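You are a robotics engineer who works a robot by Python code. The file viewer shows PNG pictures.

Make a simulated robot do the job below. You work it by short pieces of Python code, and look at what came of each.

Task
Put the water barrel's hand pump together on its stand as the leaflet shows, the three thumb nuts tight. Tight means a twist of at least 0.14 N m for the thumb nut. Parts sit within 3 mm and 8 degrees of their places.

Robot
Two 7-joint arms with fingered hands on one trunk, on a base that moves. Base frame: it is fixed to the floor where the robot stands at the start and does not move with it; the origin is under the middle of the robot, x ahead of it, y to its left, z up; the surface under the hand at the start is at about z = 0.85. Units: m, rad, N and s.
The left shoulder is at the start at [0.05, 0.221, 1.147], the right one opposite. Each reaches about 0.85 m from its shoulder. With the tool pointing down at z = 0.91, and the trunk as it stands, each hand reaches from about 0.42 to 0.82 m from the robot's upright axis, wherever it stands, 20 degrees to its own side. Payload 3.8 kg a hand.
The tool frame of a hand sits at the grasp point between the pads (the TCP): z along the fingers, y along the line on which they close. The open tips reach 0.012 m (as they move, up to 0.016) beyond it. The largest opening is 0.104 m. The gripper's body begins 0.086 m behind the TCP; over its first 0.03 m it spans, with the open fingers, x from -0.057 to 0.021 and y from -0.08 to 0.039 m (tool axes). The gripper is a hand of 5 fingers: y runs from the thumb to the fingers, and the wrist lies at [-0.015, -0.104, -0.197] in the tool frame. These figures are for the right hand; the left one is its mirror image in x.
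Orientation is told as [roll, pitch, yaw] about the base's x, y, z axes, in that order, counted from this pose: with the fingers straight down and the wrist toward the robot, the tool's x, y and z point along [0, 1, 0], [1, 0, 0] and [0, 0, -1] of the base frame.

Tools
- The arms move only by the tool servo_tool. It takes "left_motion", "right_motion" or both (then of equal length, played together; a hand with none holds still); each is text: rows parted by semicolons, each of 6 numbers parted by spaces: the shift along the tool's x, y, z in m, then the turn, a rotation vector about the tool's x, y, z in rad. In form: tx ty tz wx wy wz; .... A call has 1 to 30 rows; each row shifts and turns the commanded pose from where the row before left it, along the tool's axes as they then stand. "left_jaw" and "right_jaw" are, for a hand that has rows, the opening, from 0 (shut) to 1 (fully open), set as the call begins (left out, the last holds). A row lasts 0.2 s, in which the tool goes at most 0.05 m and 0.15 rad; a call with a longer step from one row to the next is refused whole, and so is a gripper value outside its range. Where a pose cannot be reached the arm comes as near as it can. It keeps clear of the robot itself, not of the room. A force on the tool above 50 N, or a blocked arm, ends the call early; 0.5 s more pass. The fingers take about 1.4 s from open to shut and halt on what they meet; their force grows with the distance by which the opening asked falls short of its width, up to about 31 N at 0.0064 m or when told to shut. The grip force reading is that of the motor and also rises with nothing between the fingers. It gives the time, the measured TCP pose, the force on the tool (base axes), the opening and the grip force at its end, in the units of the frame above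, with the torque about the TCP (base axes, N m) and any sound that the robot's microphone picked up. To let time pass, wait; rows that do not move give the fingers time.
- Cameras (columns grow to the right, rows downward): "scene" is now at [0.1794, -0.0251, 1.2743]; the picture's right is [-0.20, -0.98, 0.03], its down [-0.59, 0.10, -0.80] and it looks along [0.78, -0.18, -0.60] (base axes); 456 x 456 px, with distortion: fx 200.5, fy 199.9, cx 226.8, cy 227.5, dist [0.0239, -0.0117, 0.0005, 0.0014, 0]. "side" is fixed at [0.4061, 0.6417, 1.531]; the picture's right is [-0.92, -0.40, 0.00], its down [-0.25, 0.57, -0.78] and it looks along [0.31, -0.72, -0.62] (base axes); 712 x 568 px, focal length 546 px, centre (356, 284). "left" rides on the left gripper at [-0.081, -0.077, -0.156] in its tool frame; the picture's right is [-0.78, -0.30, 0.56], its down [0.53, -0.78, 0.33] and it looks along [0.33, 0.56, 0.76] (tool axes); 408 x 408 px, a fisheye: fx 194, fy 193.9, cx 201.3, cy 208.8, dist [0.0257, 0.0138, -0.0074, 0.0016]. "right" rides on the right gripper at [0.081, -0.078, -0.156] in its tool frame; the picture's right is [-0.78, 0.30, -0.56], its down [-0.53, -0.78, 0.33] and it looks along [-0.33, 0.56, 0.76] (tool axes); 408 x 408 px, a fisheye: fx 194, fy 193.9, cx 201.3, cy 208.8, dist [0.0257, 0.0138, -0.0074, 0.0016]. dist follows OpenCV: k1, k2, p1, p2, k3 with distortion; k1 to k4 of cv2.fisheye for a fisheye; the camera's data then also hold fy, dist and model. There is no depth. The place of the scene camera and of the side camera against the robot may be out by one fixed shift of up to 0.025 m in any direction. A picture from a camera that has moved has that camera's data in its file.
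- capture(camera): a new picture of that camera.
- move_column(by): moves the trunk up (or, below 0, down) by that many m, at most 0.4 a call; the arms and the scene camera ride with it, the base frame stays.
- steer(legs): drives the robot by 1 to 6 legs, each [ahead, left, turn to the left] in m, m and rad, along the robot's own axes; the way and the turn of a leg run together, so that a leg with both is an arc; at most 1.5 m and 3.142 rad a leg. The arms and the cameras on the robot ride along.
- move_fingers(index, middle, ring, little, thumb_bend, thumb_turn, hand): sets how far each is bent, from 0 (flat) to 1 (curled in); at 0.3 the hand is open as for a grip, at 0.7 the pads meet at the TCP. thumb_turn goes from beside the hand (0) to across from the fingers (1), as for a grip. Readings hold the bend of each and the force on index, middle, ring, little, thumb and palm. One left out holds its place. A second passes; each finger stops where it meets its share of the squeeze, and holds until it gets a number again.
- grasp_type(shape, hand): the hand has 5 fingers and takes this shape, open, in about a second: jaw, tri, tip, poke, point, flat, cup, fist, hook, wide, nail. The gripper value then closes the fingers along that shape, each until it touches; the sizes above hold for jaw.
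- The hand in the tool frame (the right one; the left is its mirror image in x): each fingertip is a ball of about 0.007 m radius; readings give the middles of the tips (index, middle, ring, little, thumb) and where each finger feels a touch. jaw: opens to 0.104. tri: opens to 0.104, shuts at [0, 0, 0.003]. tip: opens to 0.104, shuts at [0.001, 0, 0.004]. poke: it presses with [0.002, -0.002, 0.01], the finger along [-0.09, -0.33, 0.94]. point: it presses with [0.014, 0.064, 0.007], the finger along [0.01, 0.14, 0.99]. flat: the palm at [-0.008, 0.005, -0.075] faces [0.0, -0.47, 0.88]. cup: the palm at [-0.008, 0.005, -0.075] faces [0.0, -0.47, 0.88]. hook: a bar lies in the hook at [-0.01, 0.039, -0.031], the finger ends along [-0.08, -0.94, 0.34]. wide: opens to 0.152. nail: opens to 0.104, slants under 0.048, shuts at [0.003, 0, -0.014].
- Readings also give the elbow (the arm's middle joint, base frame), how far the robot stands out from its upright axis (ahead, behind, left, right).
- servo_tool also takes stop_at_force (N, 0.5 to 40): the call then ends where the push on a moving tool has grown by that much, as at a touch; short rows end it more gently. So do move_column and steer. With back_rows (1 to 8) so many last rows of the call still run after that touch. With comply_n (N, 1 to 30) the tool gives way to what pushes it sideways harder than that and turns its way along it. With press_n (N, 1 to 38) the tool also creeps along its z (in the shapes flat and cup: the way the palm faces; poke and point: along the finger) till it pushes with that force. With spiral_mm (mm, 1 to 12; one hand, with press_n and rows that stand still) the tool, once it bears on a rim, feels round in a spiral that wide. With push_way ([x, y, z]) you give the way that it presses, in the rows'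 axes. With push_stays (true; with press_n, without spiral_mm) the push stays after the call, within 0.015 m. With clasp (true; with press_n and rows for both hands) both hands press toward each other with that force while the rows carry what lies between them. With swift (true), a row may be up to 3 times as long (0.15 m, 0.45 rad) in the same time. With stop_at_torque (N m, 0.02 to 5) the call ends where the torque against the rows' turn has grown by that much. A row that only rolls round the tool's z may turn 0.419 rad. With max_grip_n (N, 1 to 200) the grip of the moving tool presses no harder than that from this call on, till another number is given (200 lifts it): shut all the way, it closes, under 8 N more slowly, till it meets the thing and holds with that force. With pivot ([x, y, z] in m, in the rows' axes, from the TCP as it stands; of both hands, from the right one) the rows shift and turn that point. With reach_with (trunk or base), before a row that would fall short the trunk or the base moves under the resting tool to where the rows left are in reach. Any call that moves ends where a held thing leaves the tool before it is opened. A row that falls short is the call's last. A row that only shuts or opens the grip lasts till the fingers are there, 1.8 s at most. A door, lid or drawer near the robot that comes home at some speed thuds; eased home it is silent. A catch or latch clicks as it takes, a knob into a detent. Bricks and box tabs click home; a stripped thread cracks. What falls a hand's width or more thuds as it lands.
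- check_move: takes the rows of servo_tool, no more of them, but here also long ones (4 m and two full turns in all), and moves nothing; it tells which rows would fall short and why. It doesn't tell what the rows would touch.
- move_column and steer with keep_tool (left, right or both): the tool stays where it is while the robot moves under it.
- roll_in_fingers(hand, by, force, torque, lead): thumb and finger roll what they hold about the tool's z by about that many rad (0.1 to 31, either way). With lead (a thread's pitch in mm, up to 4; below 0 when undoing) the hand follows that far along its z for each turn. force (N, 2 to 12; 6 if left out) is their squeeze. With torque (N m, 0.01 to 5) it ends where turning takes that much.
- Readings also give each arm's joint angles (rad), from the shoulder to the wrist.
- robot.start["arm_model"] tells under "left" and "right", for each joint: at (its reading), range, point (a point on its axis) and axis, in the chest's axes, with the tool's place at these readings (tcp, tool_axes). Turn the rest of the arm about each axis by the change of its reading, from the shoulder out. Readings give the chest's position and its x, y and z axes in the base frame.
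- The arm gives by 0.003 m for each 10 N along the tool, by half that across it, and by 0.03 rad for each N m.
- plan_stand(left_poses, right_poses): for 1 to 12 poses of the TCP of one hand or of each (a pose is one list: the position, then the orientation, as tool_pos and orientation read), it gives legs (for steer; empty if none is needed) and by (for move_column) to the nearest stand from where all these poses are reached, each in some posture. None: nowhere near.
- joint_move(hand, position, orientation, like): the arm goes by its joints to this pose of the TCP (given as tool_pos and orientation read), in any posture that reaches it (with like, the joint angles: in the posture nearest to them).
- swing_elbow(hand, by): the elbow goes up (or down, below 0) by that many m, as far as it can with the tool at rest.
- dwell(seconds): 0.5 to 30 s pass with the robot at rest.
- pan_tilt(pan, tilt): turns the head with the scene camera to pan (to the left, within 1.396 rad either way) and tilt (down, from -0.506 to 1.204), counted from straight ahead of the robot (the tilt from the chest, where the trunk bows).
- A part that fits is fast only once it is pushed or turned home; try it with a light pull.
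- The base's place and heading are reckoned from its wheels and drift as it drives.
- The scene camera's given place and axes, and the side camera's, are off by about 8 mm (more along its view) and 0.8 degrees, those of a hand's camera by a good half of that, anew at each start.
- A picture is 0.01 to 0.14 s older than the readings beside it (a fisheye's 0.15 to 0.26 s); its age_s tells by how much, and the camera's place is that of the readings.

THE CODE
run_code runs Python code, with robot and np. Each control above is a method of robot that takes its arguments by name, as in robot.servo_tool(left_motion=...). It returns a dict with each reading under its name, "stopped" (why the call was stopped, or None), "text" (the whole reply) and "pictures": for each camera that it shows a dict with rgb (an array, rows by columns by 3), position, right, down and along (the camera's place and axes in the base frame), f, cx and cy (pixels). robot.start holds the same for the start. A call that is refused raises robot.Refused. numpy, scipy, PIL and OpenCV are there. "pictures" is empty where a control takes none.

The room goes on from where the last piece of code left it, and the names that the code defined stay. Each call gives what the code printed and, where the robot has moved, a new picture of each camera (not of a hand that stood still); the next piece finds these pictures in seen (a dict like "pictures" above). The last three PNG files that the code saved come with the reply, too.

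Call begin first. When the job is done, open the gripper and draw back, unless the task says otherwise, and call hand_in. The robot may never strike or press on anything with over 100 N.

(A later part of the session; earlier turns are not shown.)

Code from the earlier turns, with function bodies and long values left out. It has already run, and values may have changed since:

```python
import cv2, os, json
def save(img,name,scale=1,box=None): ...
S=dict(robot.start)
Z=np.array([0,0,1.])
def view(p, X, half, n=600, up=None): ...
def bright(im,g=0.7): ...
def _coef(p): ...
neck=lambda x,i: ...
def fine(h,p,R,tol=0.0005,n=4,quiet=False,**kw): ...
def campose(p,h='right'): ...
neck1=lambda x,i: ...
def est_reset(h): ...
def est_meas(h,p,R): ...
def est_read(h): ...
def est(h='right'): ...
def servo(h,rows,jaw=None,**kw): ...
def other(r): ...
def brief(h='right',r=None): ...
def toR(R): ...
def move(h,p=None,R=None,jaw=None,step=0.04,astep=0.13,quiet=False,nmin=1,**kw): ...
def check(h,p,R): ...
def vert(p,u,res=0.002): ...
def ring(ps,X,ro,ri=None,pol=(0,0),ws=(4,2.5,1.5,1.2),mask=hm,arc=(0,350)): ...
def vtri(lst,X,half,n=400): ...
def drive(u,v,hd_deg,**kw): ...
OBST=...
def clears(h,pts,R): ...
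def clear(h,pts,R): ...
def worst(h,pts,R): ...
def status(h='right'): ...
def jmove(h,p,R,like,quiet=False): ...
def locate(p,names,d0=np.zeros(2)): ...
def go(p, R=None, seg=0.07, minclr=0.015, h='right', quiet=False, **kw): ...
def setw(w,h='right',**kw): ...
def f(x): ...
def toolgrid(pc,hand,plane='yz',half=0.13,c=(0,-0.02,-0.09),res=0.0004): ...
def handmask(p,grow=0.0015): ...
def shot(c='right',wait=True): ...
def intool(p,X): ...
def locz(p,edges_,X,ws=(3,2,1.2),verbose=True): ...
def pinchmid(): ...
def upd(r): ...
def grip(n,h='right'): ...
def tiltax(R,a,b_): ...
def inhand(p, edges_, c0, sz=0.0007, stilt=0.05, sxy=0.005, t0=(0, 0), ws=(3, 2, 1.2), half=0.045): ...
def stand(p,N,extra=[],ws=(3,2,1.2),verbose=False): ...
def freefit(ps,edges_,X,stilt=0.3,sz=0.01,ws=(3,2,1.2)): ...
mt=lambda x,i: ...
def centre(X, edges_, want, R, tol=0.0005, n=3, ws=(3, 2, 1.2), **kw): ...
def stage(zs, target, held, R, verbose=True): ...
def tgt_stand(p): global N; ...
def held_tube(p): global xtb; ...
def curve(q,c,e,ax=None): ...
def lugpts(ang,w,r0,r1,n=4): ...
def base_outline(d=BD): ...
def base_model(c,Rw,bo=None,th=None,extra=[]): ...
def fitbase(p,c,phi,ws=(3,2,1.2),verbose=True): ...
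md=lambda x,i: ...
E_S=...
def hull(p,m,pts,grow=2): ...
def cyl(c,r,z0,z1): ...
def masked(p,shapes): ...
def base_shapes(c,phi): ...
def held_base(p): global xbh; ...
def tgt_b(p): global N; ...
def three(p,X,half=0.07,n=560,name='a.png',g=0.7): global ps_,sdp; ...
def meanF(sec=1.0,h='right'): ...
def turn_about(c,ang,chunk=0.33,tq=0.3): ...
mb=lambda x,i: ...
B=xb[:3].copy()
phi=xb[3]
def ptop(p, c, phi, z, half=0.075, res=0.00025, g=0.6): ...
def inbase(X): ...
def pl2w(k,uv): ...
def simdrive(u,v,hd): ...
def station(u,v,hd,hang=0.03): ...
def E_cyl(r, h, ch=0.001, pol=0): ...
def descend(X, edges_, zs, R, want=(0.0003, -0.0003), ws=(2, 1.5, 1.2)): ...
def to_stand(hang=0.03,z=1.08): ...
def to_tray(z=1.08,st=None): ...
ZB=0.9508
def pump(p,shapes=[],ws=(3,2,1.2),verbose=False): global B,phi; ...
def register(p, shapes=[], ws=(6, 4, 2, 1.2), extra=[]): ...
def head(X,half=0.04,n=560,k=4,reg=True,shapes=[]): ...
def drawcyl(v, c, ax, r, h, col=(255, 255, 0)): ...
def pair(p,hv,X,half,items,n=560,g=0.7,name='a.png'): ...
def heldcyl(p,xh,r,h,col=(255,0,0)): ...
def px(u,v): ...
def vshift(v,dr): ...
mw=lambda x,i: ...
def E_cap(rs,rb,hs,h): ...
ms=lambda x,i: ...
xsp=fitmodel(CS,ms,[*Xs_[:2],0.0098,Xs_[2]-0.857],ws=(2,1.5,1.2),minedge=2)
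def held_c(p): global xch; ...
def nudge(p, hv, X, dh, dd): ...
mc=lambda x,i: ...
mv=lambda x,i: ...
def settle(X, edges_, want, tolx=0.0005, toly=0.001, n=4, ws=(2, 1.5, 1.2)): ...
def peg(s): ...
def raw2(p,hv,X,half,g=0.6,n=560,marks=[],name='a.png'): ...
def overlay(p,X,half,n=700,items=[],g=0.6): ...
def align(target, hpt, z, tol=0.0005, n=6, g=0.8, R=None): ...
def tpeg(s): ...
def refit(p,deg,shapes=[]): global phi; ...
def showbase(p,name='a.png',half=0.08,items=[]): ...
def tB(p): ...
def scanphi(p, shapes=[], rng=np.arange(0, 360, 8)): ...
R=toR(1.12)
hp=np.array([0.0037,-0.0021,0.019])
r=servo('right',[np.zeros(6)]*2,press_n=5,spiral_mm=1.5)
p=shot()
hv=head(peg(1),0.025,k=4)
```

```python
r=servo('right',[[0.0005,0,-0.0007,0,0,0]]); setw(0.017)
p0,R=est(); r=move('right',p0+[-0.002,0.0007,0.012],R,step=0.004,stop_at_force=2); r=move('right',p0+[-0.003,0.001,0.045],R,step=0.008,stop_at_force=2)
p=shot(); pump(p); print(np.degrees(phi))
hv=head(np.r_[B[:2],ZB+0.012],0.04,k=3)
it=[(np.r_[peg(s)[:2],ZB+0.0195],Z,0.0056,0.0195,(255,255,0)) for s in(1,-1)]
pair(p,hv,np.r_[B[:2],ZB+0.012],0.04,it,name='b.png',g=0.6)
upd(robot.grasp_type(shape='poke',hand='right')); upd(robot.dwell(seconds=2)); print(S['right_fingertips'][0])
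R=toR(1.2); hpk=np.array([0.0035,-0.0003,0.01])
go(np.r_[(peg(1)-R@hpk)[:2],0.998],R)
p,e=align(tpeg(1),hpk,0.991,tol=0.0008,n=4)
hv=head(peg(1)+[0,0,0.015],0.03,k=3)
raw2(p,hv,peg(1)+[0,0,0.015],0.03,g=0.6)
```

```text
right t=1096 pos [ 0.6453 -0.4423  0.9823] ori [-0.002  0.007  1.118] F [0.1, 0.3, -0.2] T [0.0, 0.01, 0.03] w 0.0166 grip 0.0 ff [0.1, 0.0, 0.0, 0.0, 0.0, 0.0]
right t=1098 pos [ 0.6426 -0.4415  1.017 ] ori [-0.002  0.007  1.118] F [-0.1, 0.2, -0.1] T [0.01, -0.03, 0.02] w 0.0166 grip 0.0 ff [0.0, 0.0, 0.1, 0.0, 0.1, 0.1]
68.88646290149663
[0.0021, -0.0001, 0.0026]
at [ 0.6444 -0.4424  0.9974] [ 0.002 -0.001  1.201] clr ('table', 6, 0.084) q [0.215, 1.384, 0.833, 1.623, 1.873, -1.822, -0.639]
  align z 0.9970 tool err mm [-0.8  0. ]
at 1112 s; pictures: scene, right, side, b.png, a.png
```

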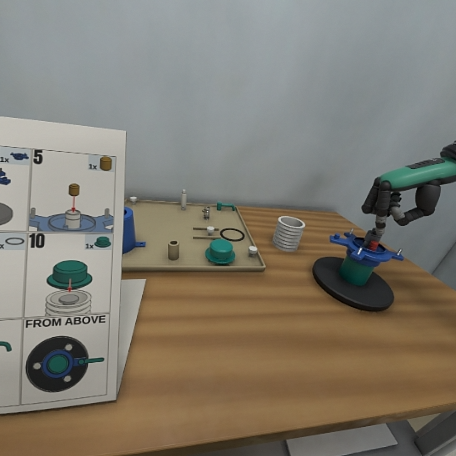

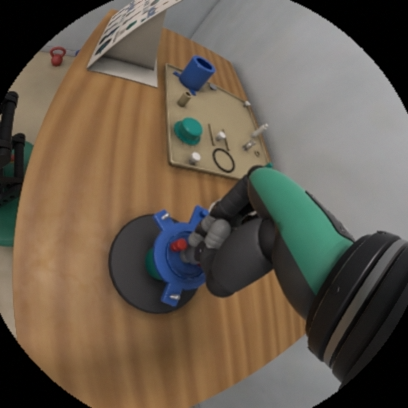

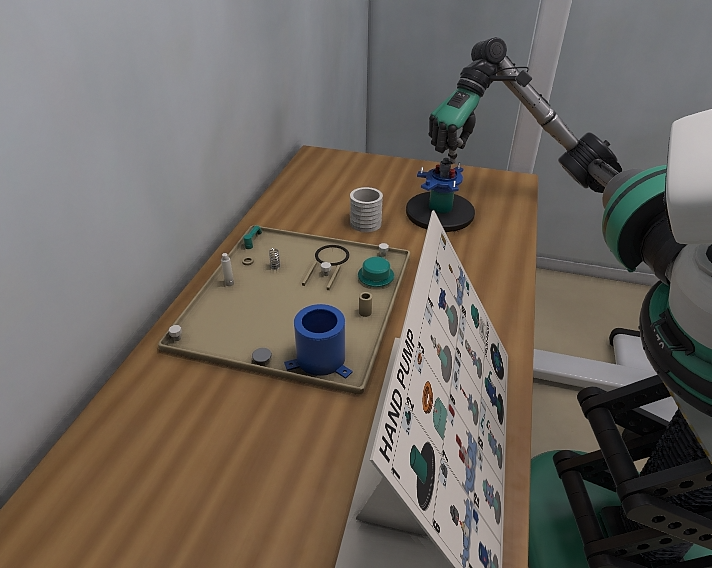

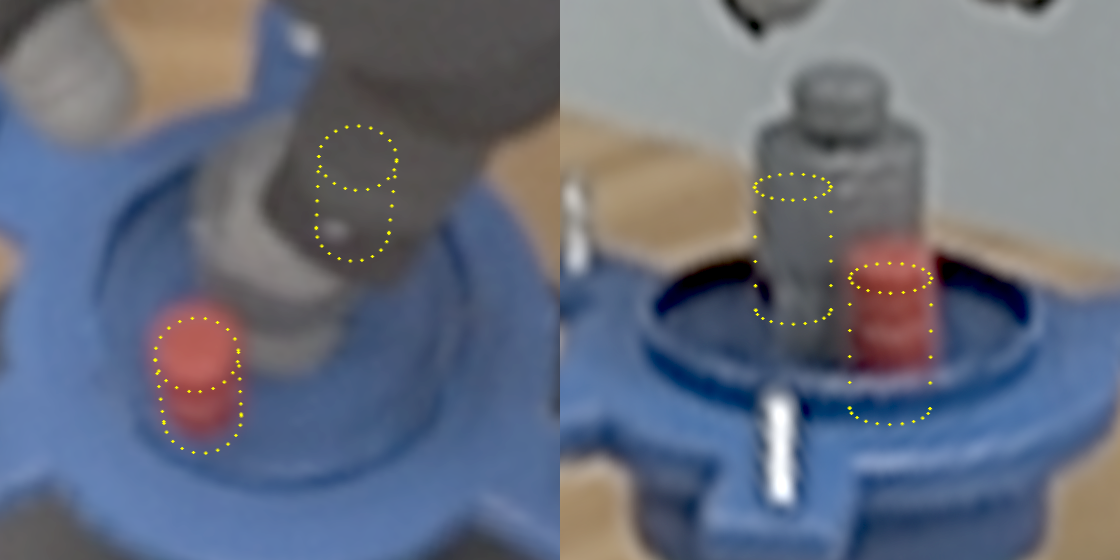

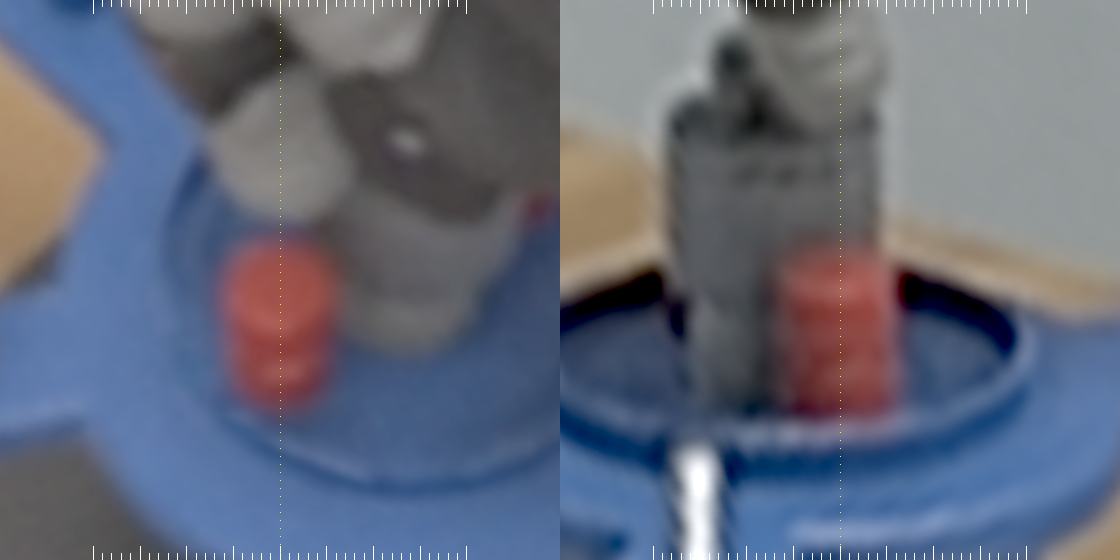

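```python
r=servo('right',[[0.0012,-0.0005,0.002,0,0,0]]+[[0,0,0.002,0,0,0]]*7,stop_at_force=2); brief(); print(r.get('heard'),S.get('right_touch')); meanF(0.6)
for F in (6,8,10,13):
    r=servo('right',[[0,0.0001,0.0006,0,0,0]]*12,stop_at_force=max(1.5,F-S['right_mean force'][2])); print(F,'heard',r.get('heard'),S['right_fingertips'][0],S.get('right_touch')); meanF(0.6)
    if r.get('heard') or robot.__dict__.get('x'): break
r=servo('right',[[0,0,-0.001,0,0,0]]*6+[[0,0,-0.006,0,0,0]]*5); brief()
go(np.r_[B[:2]+[0.0,0.03],1.03],1.45)
upd(robot.grasp_type(shape='tip',hand='right'))
p=shot(); d=scanphi(p); refit(p,d)
hv=head(np.r_[B[:2],ZB+0.012],0.04,k=4)
it=[(np.r_[peg(s)[:2],ZB+0.0195],Z,0.0056,0.0195,(255,255,0)) for s in(1,-1)]
pair(p,hv,np.r_[B[:2],ZB+0.012],0.04,it,name='b.png',g=0.6)
three(p,np.r_[B[:2],0.96],0.06)
```

```text
>> stopped in row 8 (right hand): the force on the tool changed by as much as was asked; the commanded pose now lies on the row's line, as far along as the tool got
right t=1115 pos [ 0.6422 -0.4419  0.9825] ori [ 0.003 -0.002  1.2  ] F [-0.9, 0.7, 0.8] T [0.0, 0.02, 0.03] w 0.0000 grip 0.0 ff [1.2, 0.0, 0.0, 0.0, 0.1, 0.0]
None [[0.0053, 0.0024, 0.0106], None, None, None, None]
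meanF [-0.61, 0.15, 1.53] T [0.03, 0.03, 0.01] pos [0.6422, -0.442, 0.9827]
   >> stopped in row 6 (right hand): the force on the tool changed by as much as was asked; the commanded pose now lies on the row's line, as far along as the tool got
6 heard None [0.0017, -0.0015, 0.0028] [[0.0049, 0.003, 0.0098], None, None, None, None]
meanF [-0.65, -0.41, 2.13] T [0.03, 0.04, 0.03] pos [0.6424, -0.4435, 0.9817]
   >> heard: snap | stopped in row 12 (right hand): the force on the tool changed by as much as was asked; the commanded pose now lies on the row's line, as far along as the tool got
8 heard snap [0.0024, 0.0026, 0.0041] [[0.0032, 0.0059, 0.0111], None, None, None, None]
meanF [0.1, 0.27, 2.03] T [0.0, 0.02, -0.01] pos [0.644, -0.441, 0.9786]
right t=1124 pos [ 0.6431 -0.4413  1.0145] ori [-0.    -0.005  1.199] F [-0.8, -0.3, 0.2] T [0.01, 0.03, -0.01] w 0.0000 grip 0.1 ff [0.1, 0.0, 0.2, 0.0, 0.0, 0.0]
at [ 0.6606 -0.4179  1.0298] [ 0.002 -0.001  1.448] clr ('pole', 6, 0.136) q [0.161, 1.674, 0.679, 1.422, 2.183, -1.754, -0.904]
fit [ 0.6597 -0.4495  1.2496] n 57 med 0.29
B [ 0.6597 -0.4495  0.9508] phi 71.59740566019526
at 1140 s; pictures: scene, right, side, b.png, a.png
```

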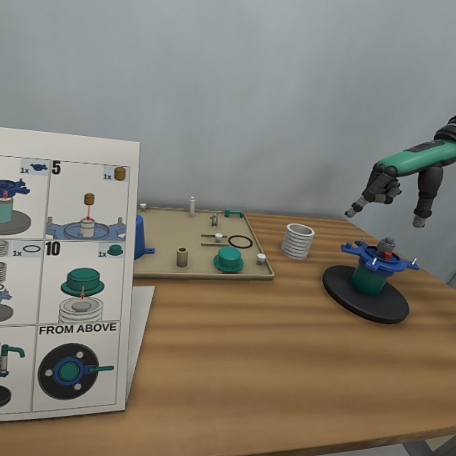

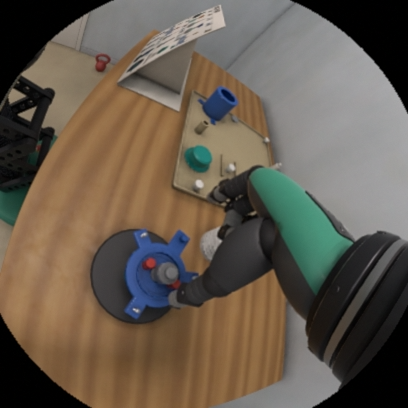

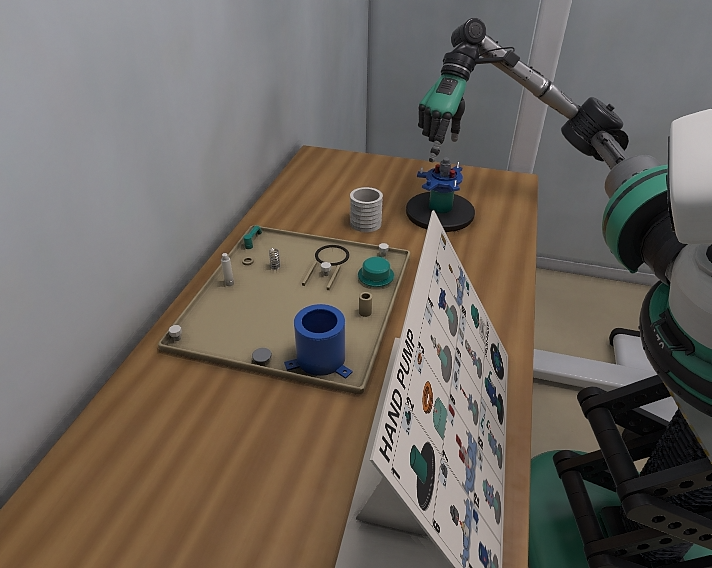

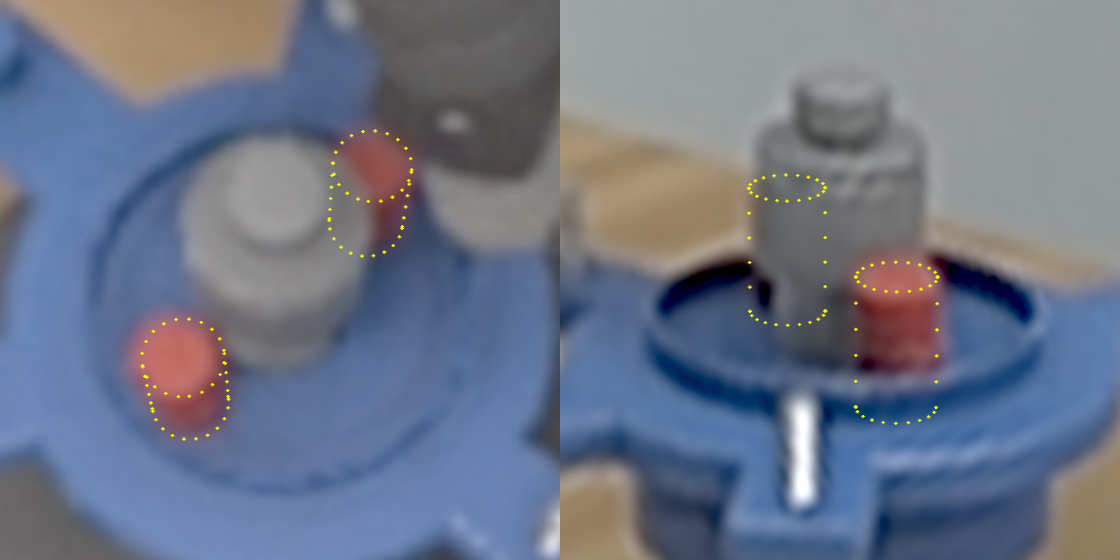

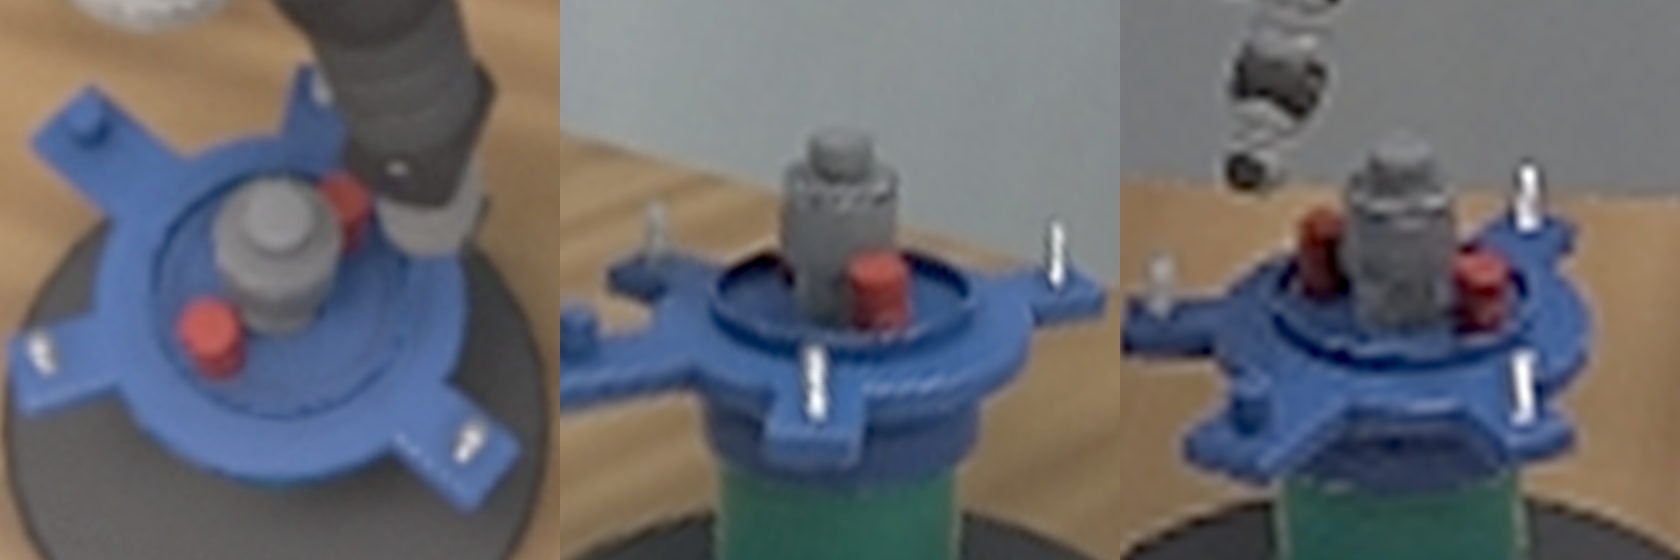

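```python
upd(robot.grasp_type(shape='tri',hand='right')); setw(0.036)
to_tray()
R=toR(0.8)
go([0.885,-0.10,0.97],R)
p=shot(); print(E_S,xsp)
X,m=locz(p,E_S,np.array([0.901,-0.103,0.897]),ws=(4,3,2,1.2)); Xs=X.copy()
sdp=shot('side',False)
v1=view(p,Xs-[0,0,0.02],0.04,700); v2=view(sdp,Xs-[0,0,0.02],0.04,700)
for v in(v1,v2):
    v['rgb']=bright(v['rgb']); drawcyl(v,Xs,Z,0.0098,0.04)
save(np.hstack([v1['rgb'],v2['rgb']]),'a.png')
```

```text
sim ('board', 17, 0.103) tcp ends [ 0.7385 -0.0509  1.0797] nearest pump 0.132
base [ 0.0451 -0.1832] 40.674370381250796 None [0.6, 0.378, 0.68, 0.552]
right q [0.18, 1.97, 0.578, 1.583, 1.899, -1.33, 0.164] elbow uv [ 0.463 -0.464] z 1.14 clr ('board', 17, 0.101) chest z 1.0276
at [ 0.8856 -0.1001  0.9711] [0.003 0.002 0.801] clr ('pump', 6, 0.083) q [-0.155, 1.946, 0.527, 1.183, 1.958, -1.086, -0.141]
[('c', 0.8656, 0.0798, 60, 300, 1, 30), ('c', np.float64(0.863112062898006), 0.0798, -52, 52, 1, 18), ('c', 0.873, 0.0269, -70, 70, 0, 14), ('s', 0.878, 0.915, 0.0269, 1, 0), ('s', 0.878, 0.915, 0.0269, -1, 0)] [ 0.901  -0.1027  0.0097  0.0321]
numpy/_core/fromnumeric.py:3860: RuntimeWarning: Mean of empty slice.
  return _methods._mean(a, axis=axis, dtype=dtype,
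numpy/_core/_methods.py:144: RuntimeWarning: invalid value encountered in scalar divide
  ret = ret.dtype.type(ret / rcount)
fit [ 0.901 -0.103] n 0 med nan
at 1156 s; pictures: scene, right, left, side, a.png
```

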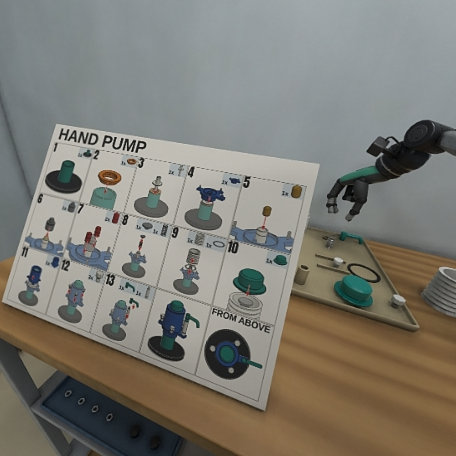

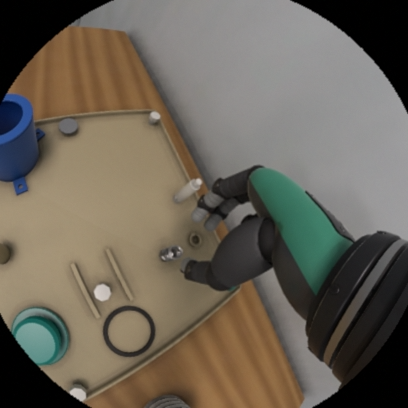

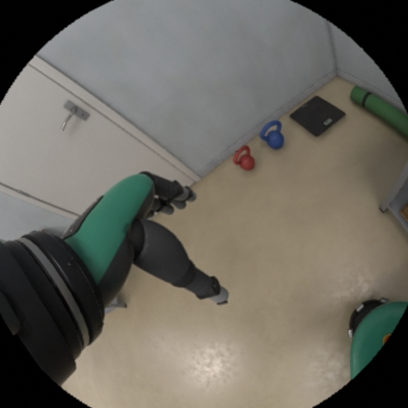

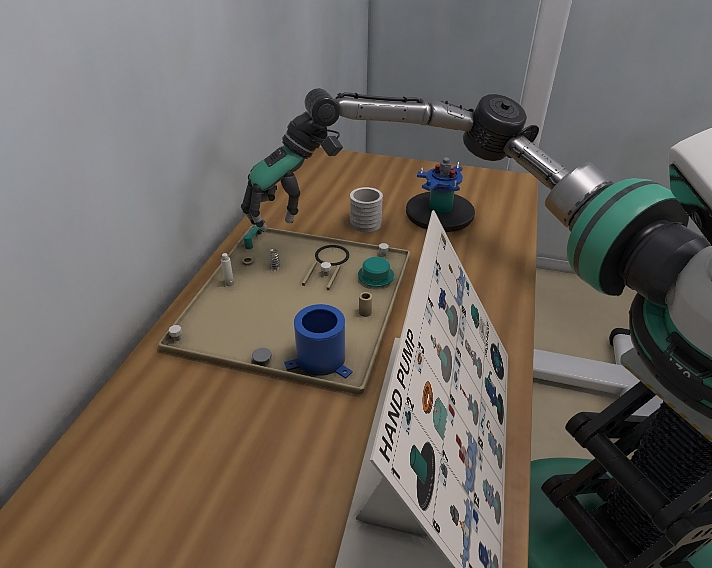

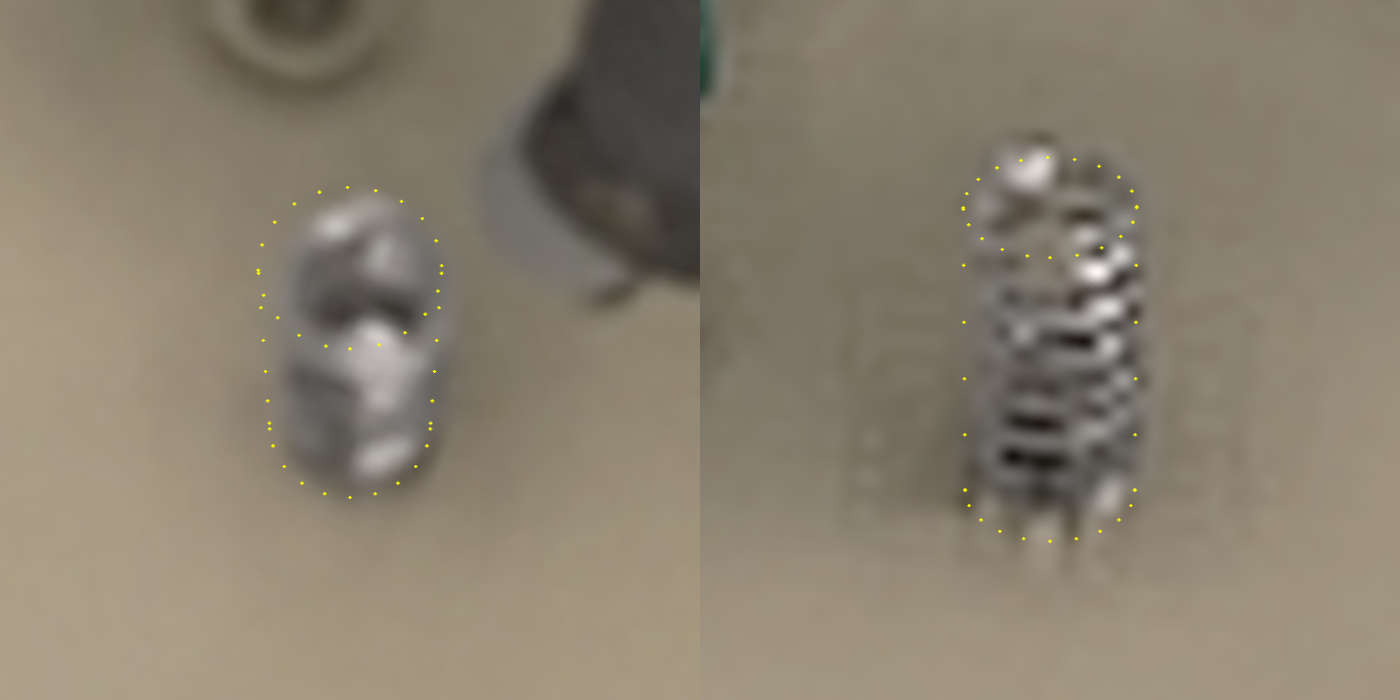

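```python
def chroma(p,k=900):
    a=cv2.GaussianBlur(p['rgb'].astype(np.float32),(0,0),0.6); c=(a[...,0]-a[...,2])/(a[...,0]+a[...,2]+10)
    g=np.clip(60+k*c,0,255).astype(np.uint8); return dict(p,rgb=np.ascontiguousarray(np.dstack([g,g,g])))
E_SP=E_cyl(0.0097,0.04)
def locc(p,E,X,ws=(3,2,1.2)): return locz(chroma(p),E,X,ws=ws,verbose=False)
def desc2(loc,zs,R,want,F=2.0):
    p=shot()
    for z in list(zs)+[None]:
        X=loc(p); e=intool(p,X)[:2]-np.array(want); print('  z %.4f off mm'%p['tcp'][2],np.round(e*1000,1))
        if z is None: break
        r=move('right',np.r_[(p['tcp']+p['R']@np.r_[e,0])[:2],z],R,step=0.005,quiet=True,stop_at_force=F); p=shot()
        if r['stopped']: print(S.get('right_touch')); X=loc(p); break
    return X,p
def locS(p):
    global Xs
    Xs,m=locc(p,E_SP,Xs); return Xs
print(locS(p))
want=np.array([-0.0003,0.0008,0])
go(np.r_[(Xs-R@want)[:2],0.935],R)
X,p=desc2(locS,[0.915],R,want[:2])
v1=view(p,Xs-[0,0,0.02],0.04,700); v2=view(chroma(p),Xs-[0,0,0.02],0.04,700)
for v in(v1,v2):
    v['rgb']=bright(v['rgb']); drawcyl(v,Xs,Z,0.0097,0.04)
save(np.hstack([v1['rgb'],v2['rgb']]),'a.png'); print(Xs,S['right_fingertips'])
```

```text
[ 0.902  -0.1022  0.897 ]
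at [ 0.9009 -0.1031  0.9347] [-0.001 -0.003  0.796] clr ('pump', 6, 0.072) q [-0.23, 1.925, 0.52, 1.169, 1.97, -1.0, -0.169]
  z 0.9350 off mm [-2.9  0.5]
  z 0.9147 off mm [-1.2 -1. ]
[ 0.9034 -0.1053  0.897 ] [[0.0085, 0.0247, 0.0047], [-0.0091, 0.0249, 0.0044], [-0.0251, -0.0076, -0.0548], [-0.0371, -0.0077, -0.0612], [-0.0003, -0.0258, 0.0028]]
at 1159 s; pictures: scene, right, side, a.png
```

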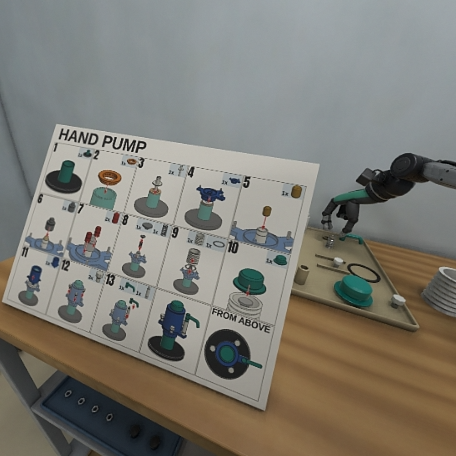

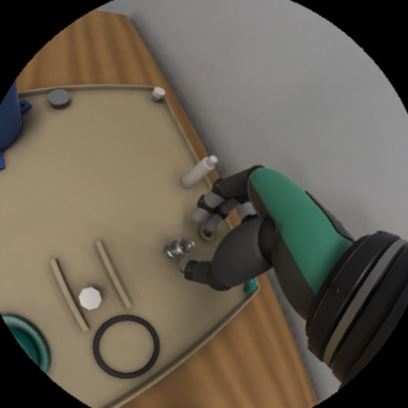

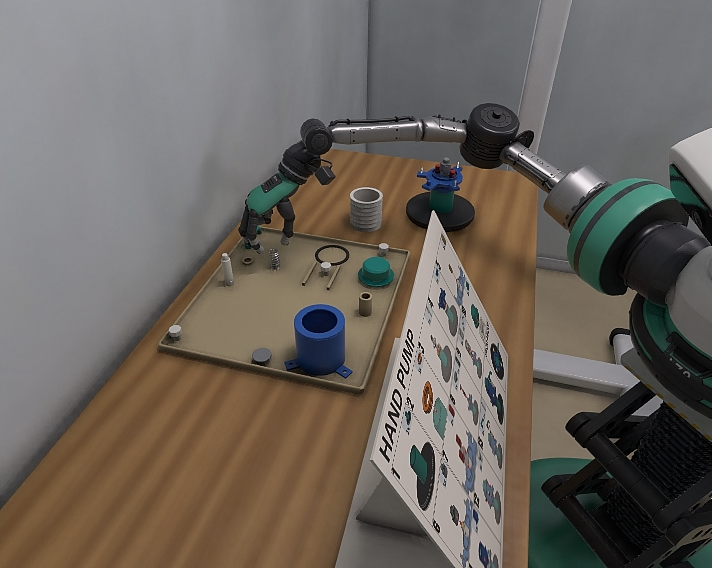

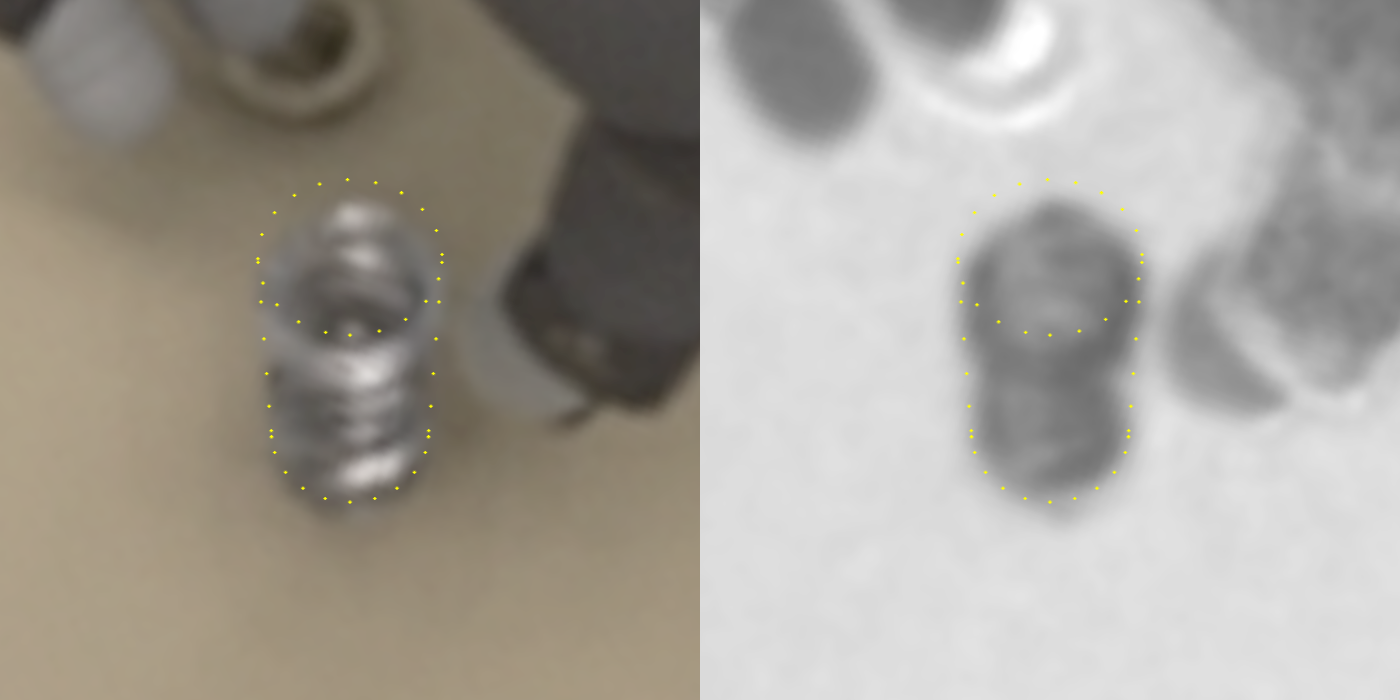

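```python
E_SP=E_cyl(0.0097,0.037); Xs[2]=0.894
X,p=desc2(locS,[0.9,0.8895],R,want[:2])
setw(0.027)
p=shot(); print(intool(p,locS(p)))
grip(4)
p=shot(); sdp=shot('side',False); ps_=shot('scene',False)
three(p,Xs-[0,0,0.015],0.045,name='b.png')
p0,R=est(); r=move('right',p0+[0,0,0.04],R,step=0.006,stop_at_force=3); meanF(0.6)
p=shot(); xsh,im=inhand(chroma(p),E_SP,[0,0.0005,-0.0045],sz=0.001); 
v=view(p,p['tcp']+p['R']@[0,0,0.015],0.04,700); v['rgb']=bright(v['rgb']); drawcyl(v,*heldcyl(p,xsh,0.0097,0.037)); save(v['rgb'],'a.png')
```

```text
z 0.9147 off mm [-1.3 -1.1]
  z 0.8999 off mm [ 1.5 -1.2]
  z 0.8899 off mm [-0.4  0.7]
[-0.0006  0.0013 -0.0041]
grip w 0.0120 [3.6, 1.7, 0.0, 0.0, 4.6, 0.1] F [-0.4, 0.2, 1.0] touch [[0.006, 0.0083, 0.0034], [-0.0043, 0.0076, 0.0032], None, None, [-0.0002, -0.0093, 0.0023]] tips [[0.0097, 0.013, 0.0041], [-0.0092, 0.012, 0.003], [0.0005, -0.0153, 0.0031]]
right t=1168 pos [ 0.902  -0.1052  0.9296] ori [-0.003  0.002  0.799] F [-0.2, 0.5, -0.8] T [-0.01, 0.01, 0.01] w 0.0120 grip 4.2 ff [3.6, 1.8, 0.0, 0.0, 4.4, 0.0]
meanF [0.26, -0.09, -0.27] T [0.03, 0.03, 0.05] pos [0.9026, -0.1041, 0.9292]
fit [-0.0004  0.0003 -0.0045  0.0053  0.007 ] n 12 med 0.14
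at 1169 s; pictures: scene, right, side, b.png, a.png
```

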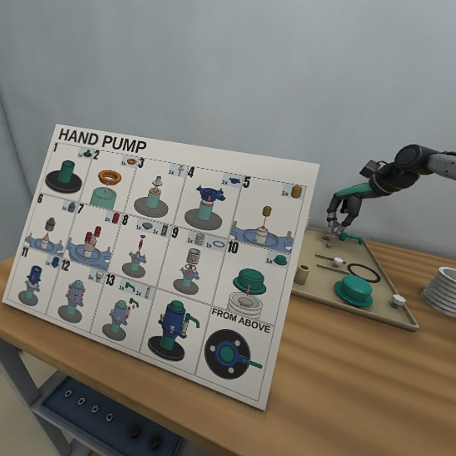

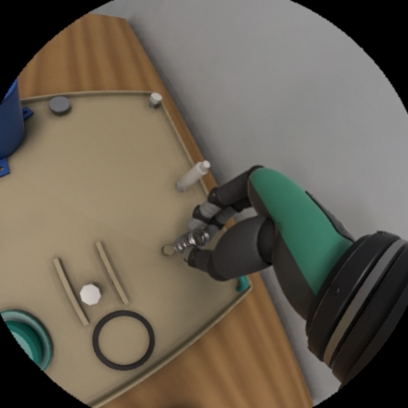

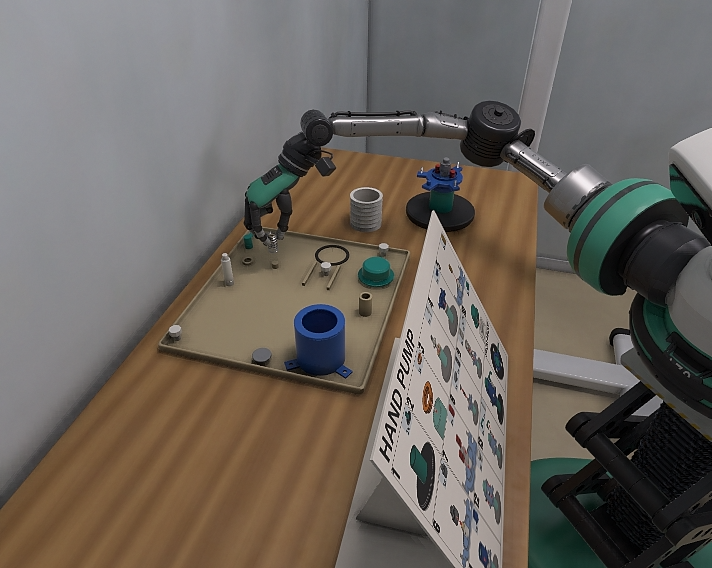

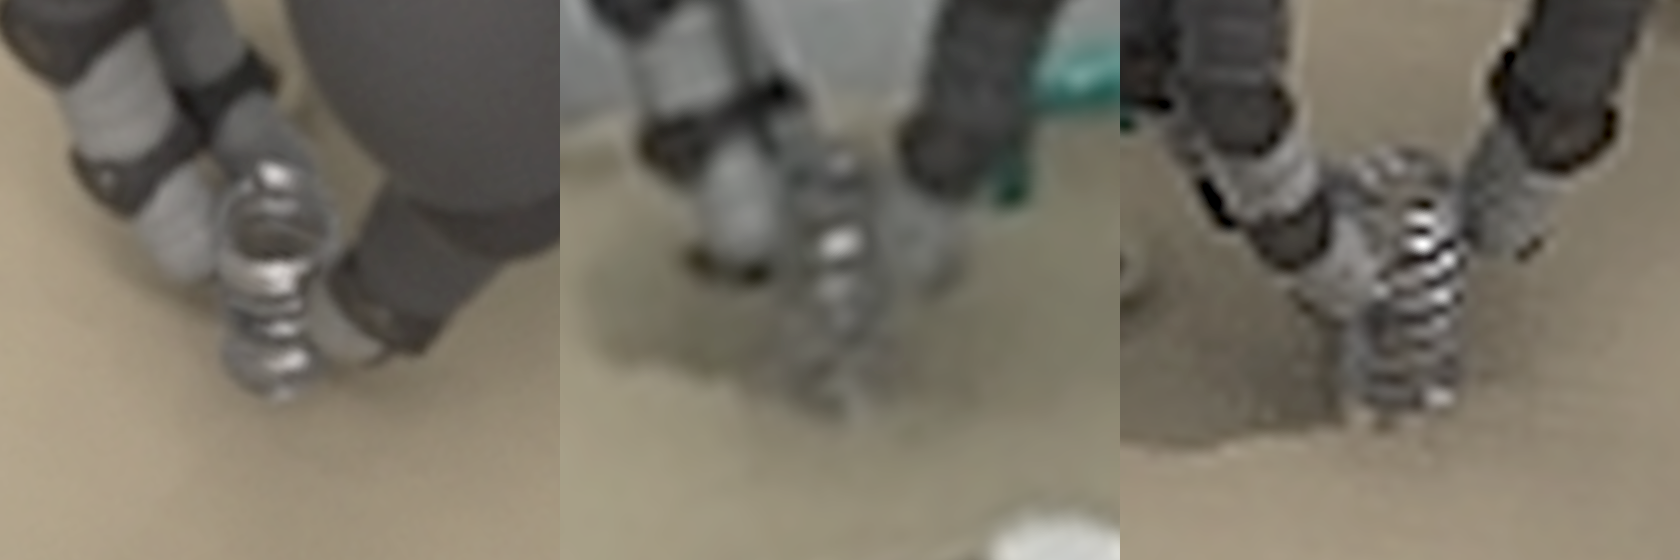

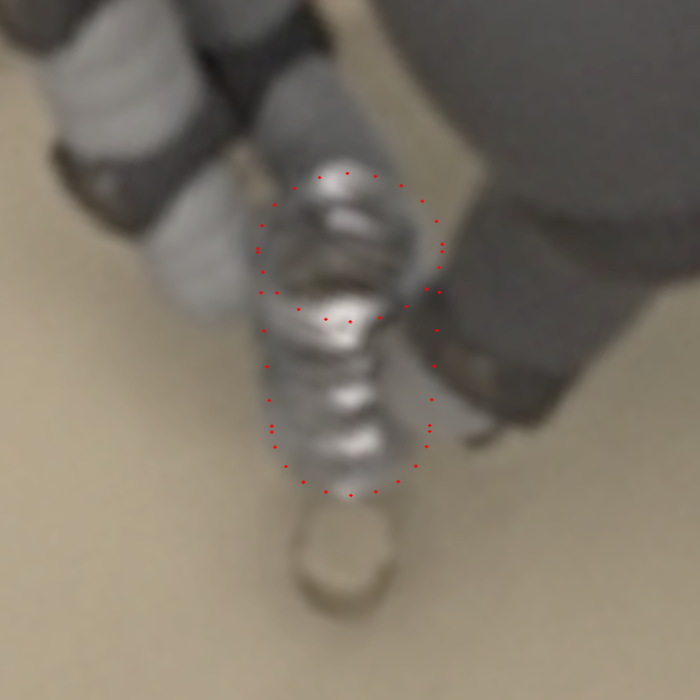

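```python
OBST.pop('spring',None)
to_stand(hang=0.035,z=1.09)
R=toR(1.6); hp=np.array([0.0005,-0.0003,0.0325])
go(np.r_[(B-R@hp)[:2],1.06],R)
p=shot(); d=scanphi(p); refit(p,d)
p,e=stage([1.045,1.031],tB,lambda p:hp,R)
Xb=np.r_[B[:2],0.992]
hv=head(Xb,0.03,k=5)
raw2(p,hv,Xb,0.03,g=0.6); print(intool(p,Xb))
```

```text
sim ('pump', 6, 0.099) tcp ends [ 0.7179 -0.3695  1.0912] nearest pump 0.098
base [ 0.0361 -0.1854] 16.495551426730056 None [0.57, 0.353, 0.68, 0.555]
right q [0.25, 1.916, 0.569, 1.538, 1.869, -1.414, 0.117] elbow uv [ 0.296 -0.619] z 1.126 clr ('pole', 6, 0.152) chest z 1.0257
at [ 0.6592 -0.4498  1.0603] [-0.002 -0.005  1.602] clr ('pole', 9, 0.138) q [0.171, 1.784, 0.635, 1.222, 2.299, -1.897, -1.122]
fit [ 0.6593 -0.4509  1.2529] n 60 med 0.31
B [ 0.6593 -0.4509  0.9508] phi 71.78318837347972
  z 1.0601 err mm [ 0.4 -0.7] tool [-0.4 -0.8]
  z 1.0447 err mm [0.5 0.8] tool [-0.5  0.8]
  z 1.0308 err mm [-0.2 -0.3] tool [ 0.2 -0.3]
[ 0.0007 -0.0006  0.0388]
at 1192 s; pictures: scene, right, left, side, a.png
```

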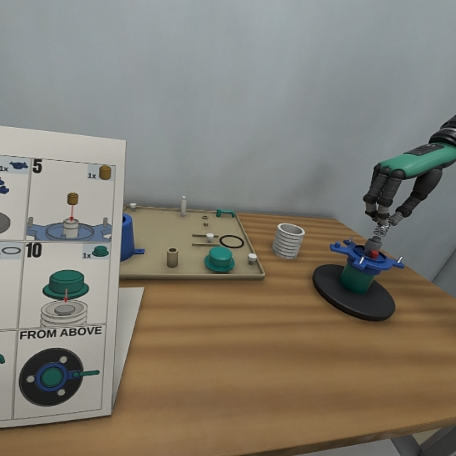

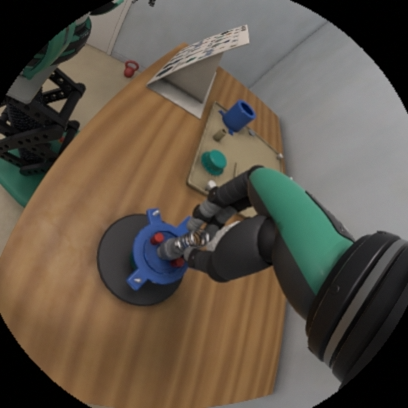

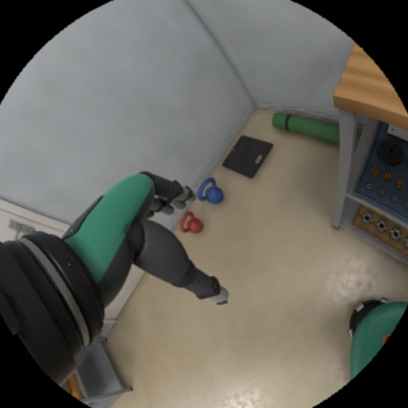

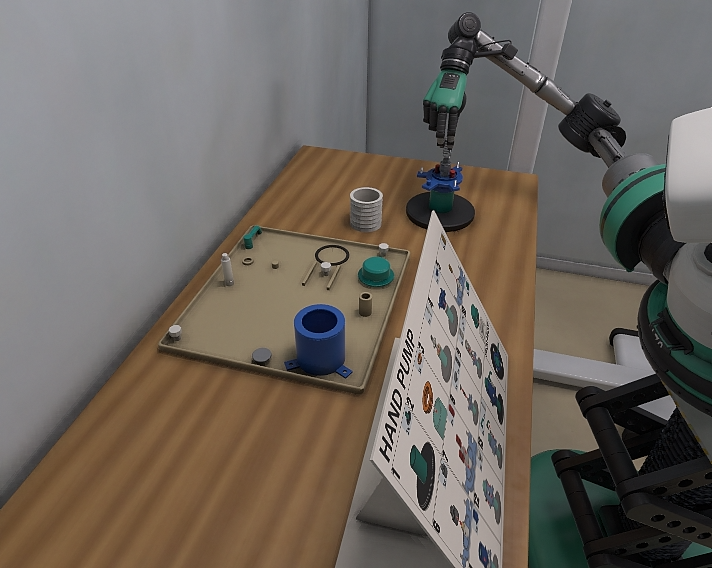

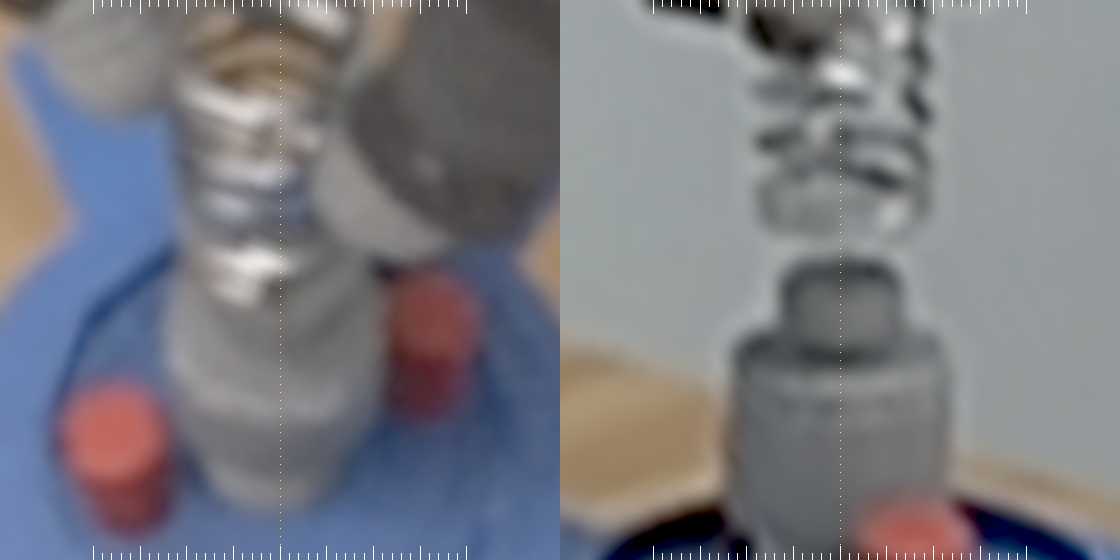

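```python
r=servo('right',[[-0.0002,-0.0003,0.001,0,0,0]]+[[0,0,0.001,0,0,0]]*18,stop_at_force=1.8); brief(); print(r.get('heard')); meanF(0.8)
p=shot(); pump(p); Xb=np.r_[B[:2],0.992]; print(intool(p,Xb))
hv=head(Xb,0.03,k=4)
raw2(p,hv,Xb,0.03,g=0.6)
```

```text
>> stopped in row 18 (right hand): the force on the tool changed by as much as was asked; the commanded pose now lies on the row's line, as far along as the tool got
right t=1196 pos [ 0.6611 -0.4498  1.0148] ori [0.003 0.003 1.599] F [-0.5, 0.3, 1.4] T [-0.02, 0.0, 0.05] w 0.0108 grip 3.1 ff [3.2, 1.2, 0.1, 0.0, 3.8, 0.0]
None
meanF [-0.07, 0.14, 1.12] T [0.03, 0.0, -0.03] pos [0.6597, -0.45, 1.0143]
[ 0.0008 -0.      0.0229]
at 1204 s; pictures: scene, right, side, a.png
```

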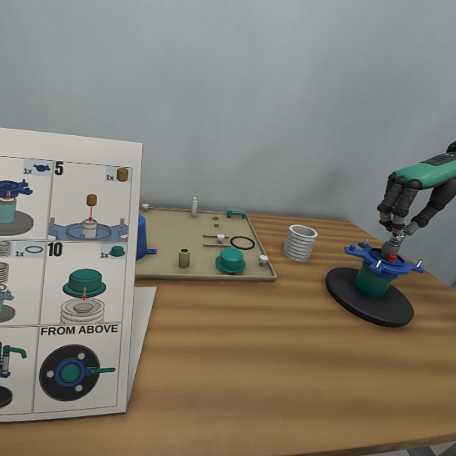

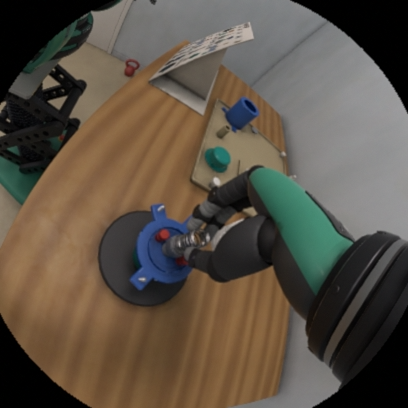

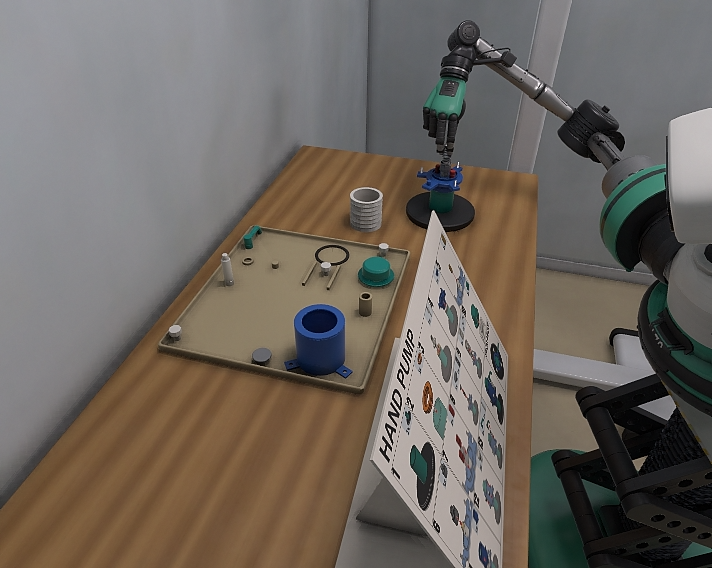

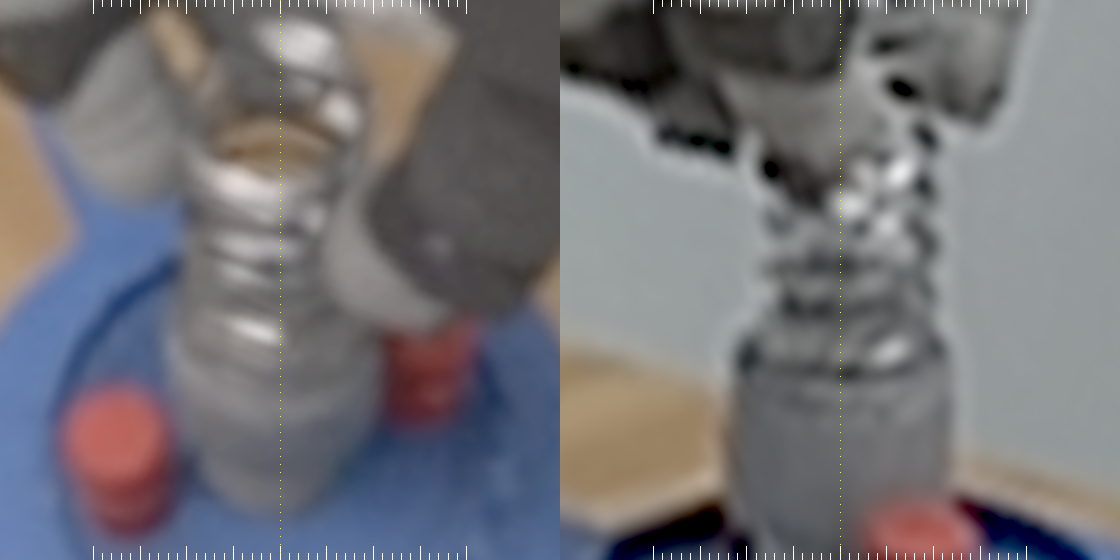

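```python
r=servo('right',[[0,0,-0.0005,0,0,0]]); setw(0.032)
p0,R=est(); r=move('right',p0+[0,0,0.04],R,step=0.007,stop_at_force=2)
OBST['core']=(B[:2].copy(),0.016,1.03)
p=shot(); pump(p); Xb=np.r_[B[:2],1.003]
hv=head(Xb,0.035,k=5)
pair(p,hv,Xb,0.035,[(np.r_[B[:2],0.9835+0.038],Z,0.0095,0.038,(255,255,0))],g=0.7)
raw2(p,hv,Xb,0.035,g=0.7,name='b.png')
```

```text
right t=1209 pos [ 0.66   -0.45    1.0554] ori [0.003 0.003 1.599] F [-1.5, -0.5, -0.5] T [0.0, -0.04, 0.0] w 0.0297 grip 0.2 ff [0.0, 0.0, 0.0, 0.0, 0.0, 0.0]
at 1217 s; pictures: scene, right, side, a.png, b.png
```

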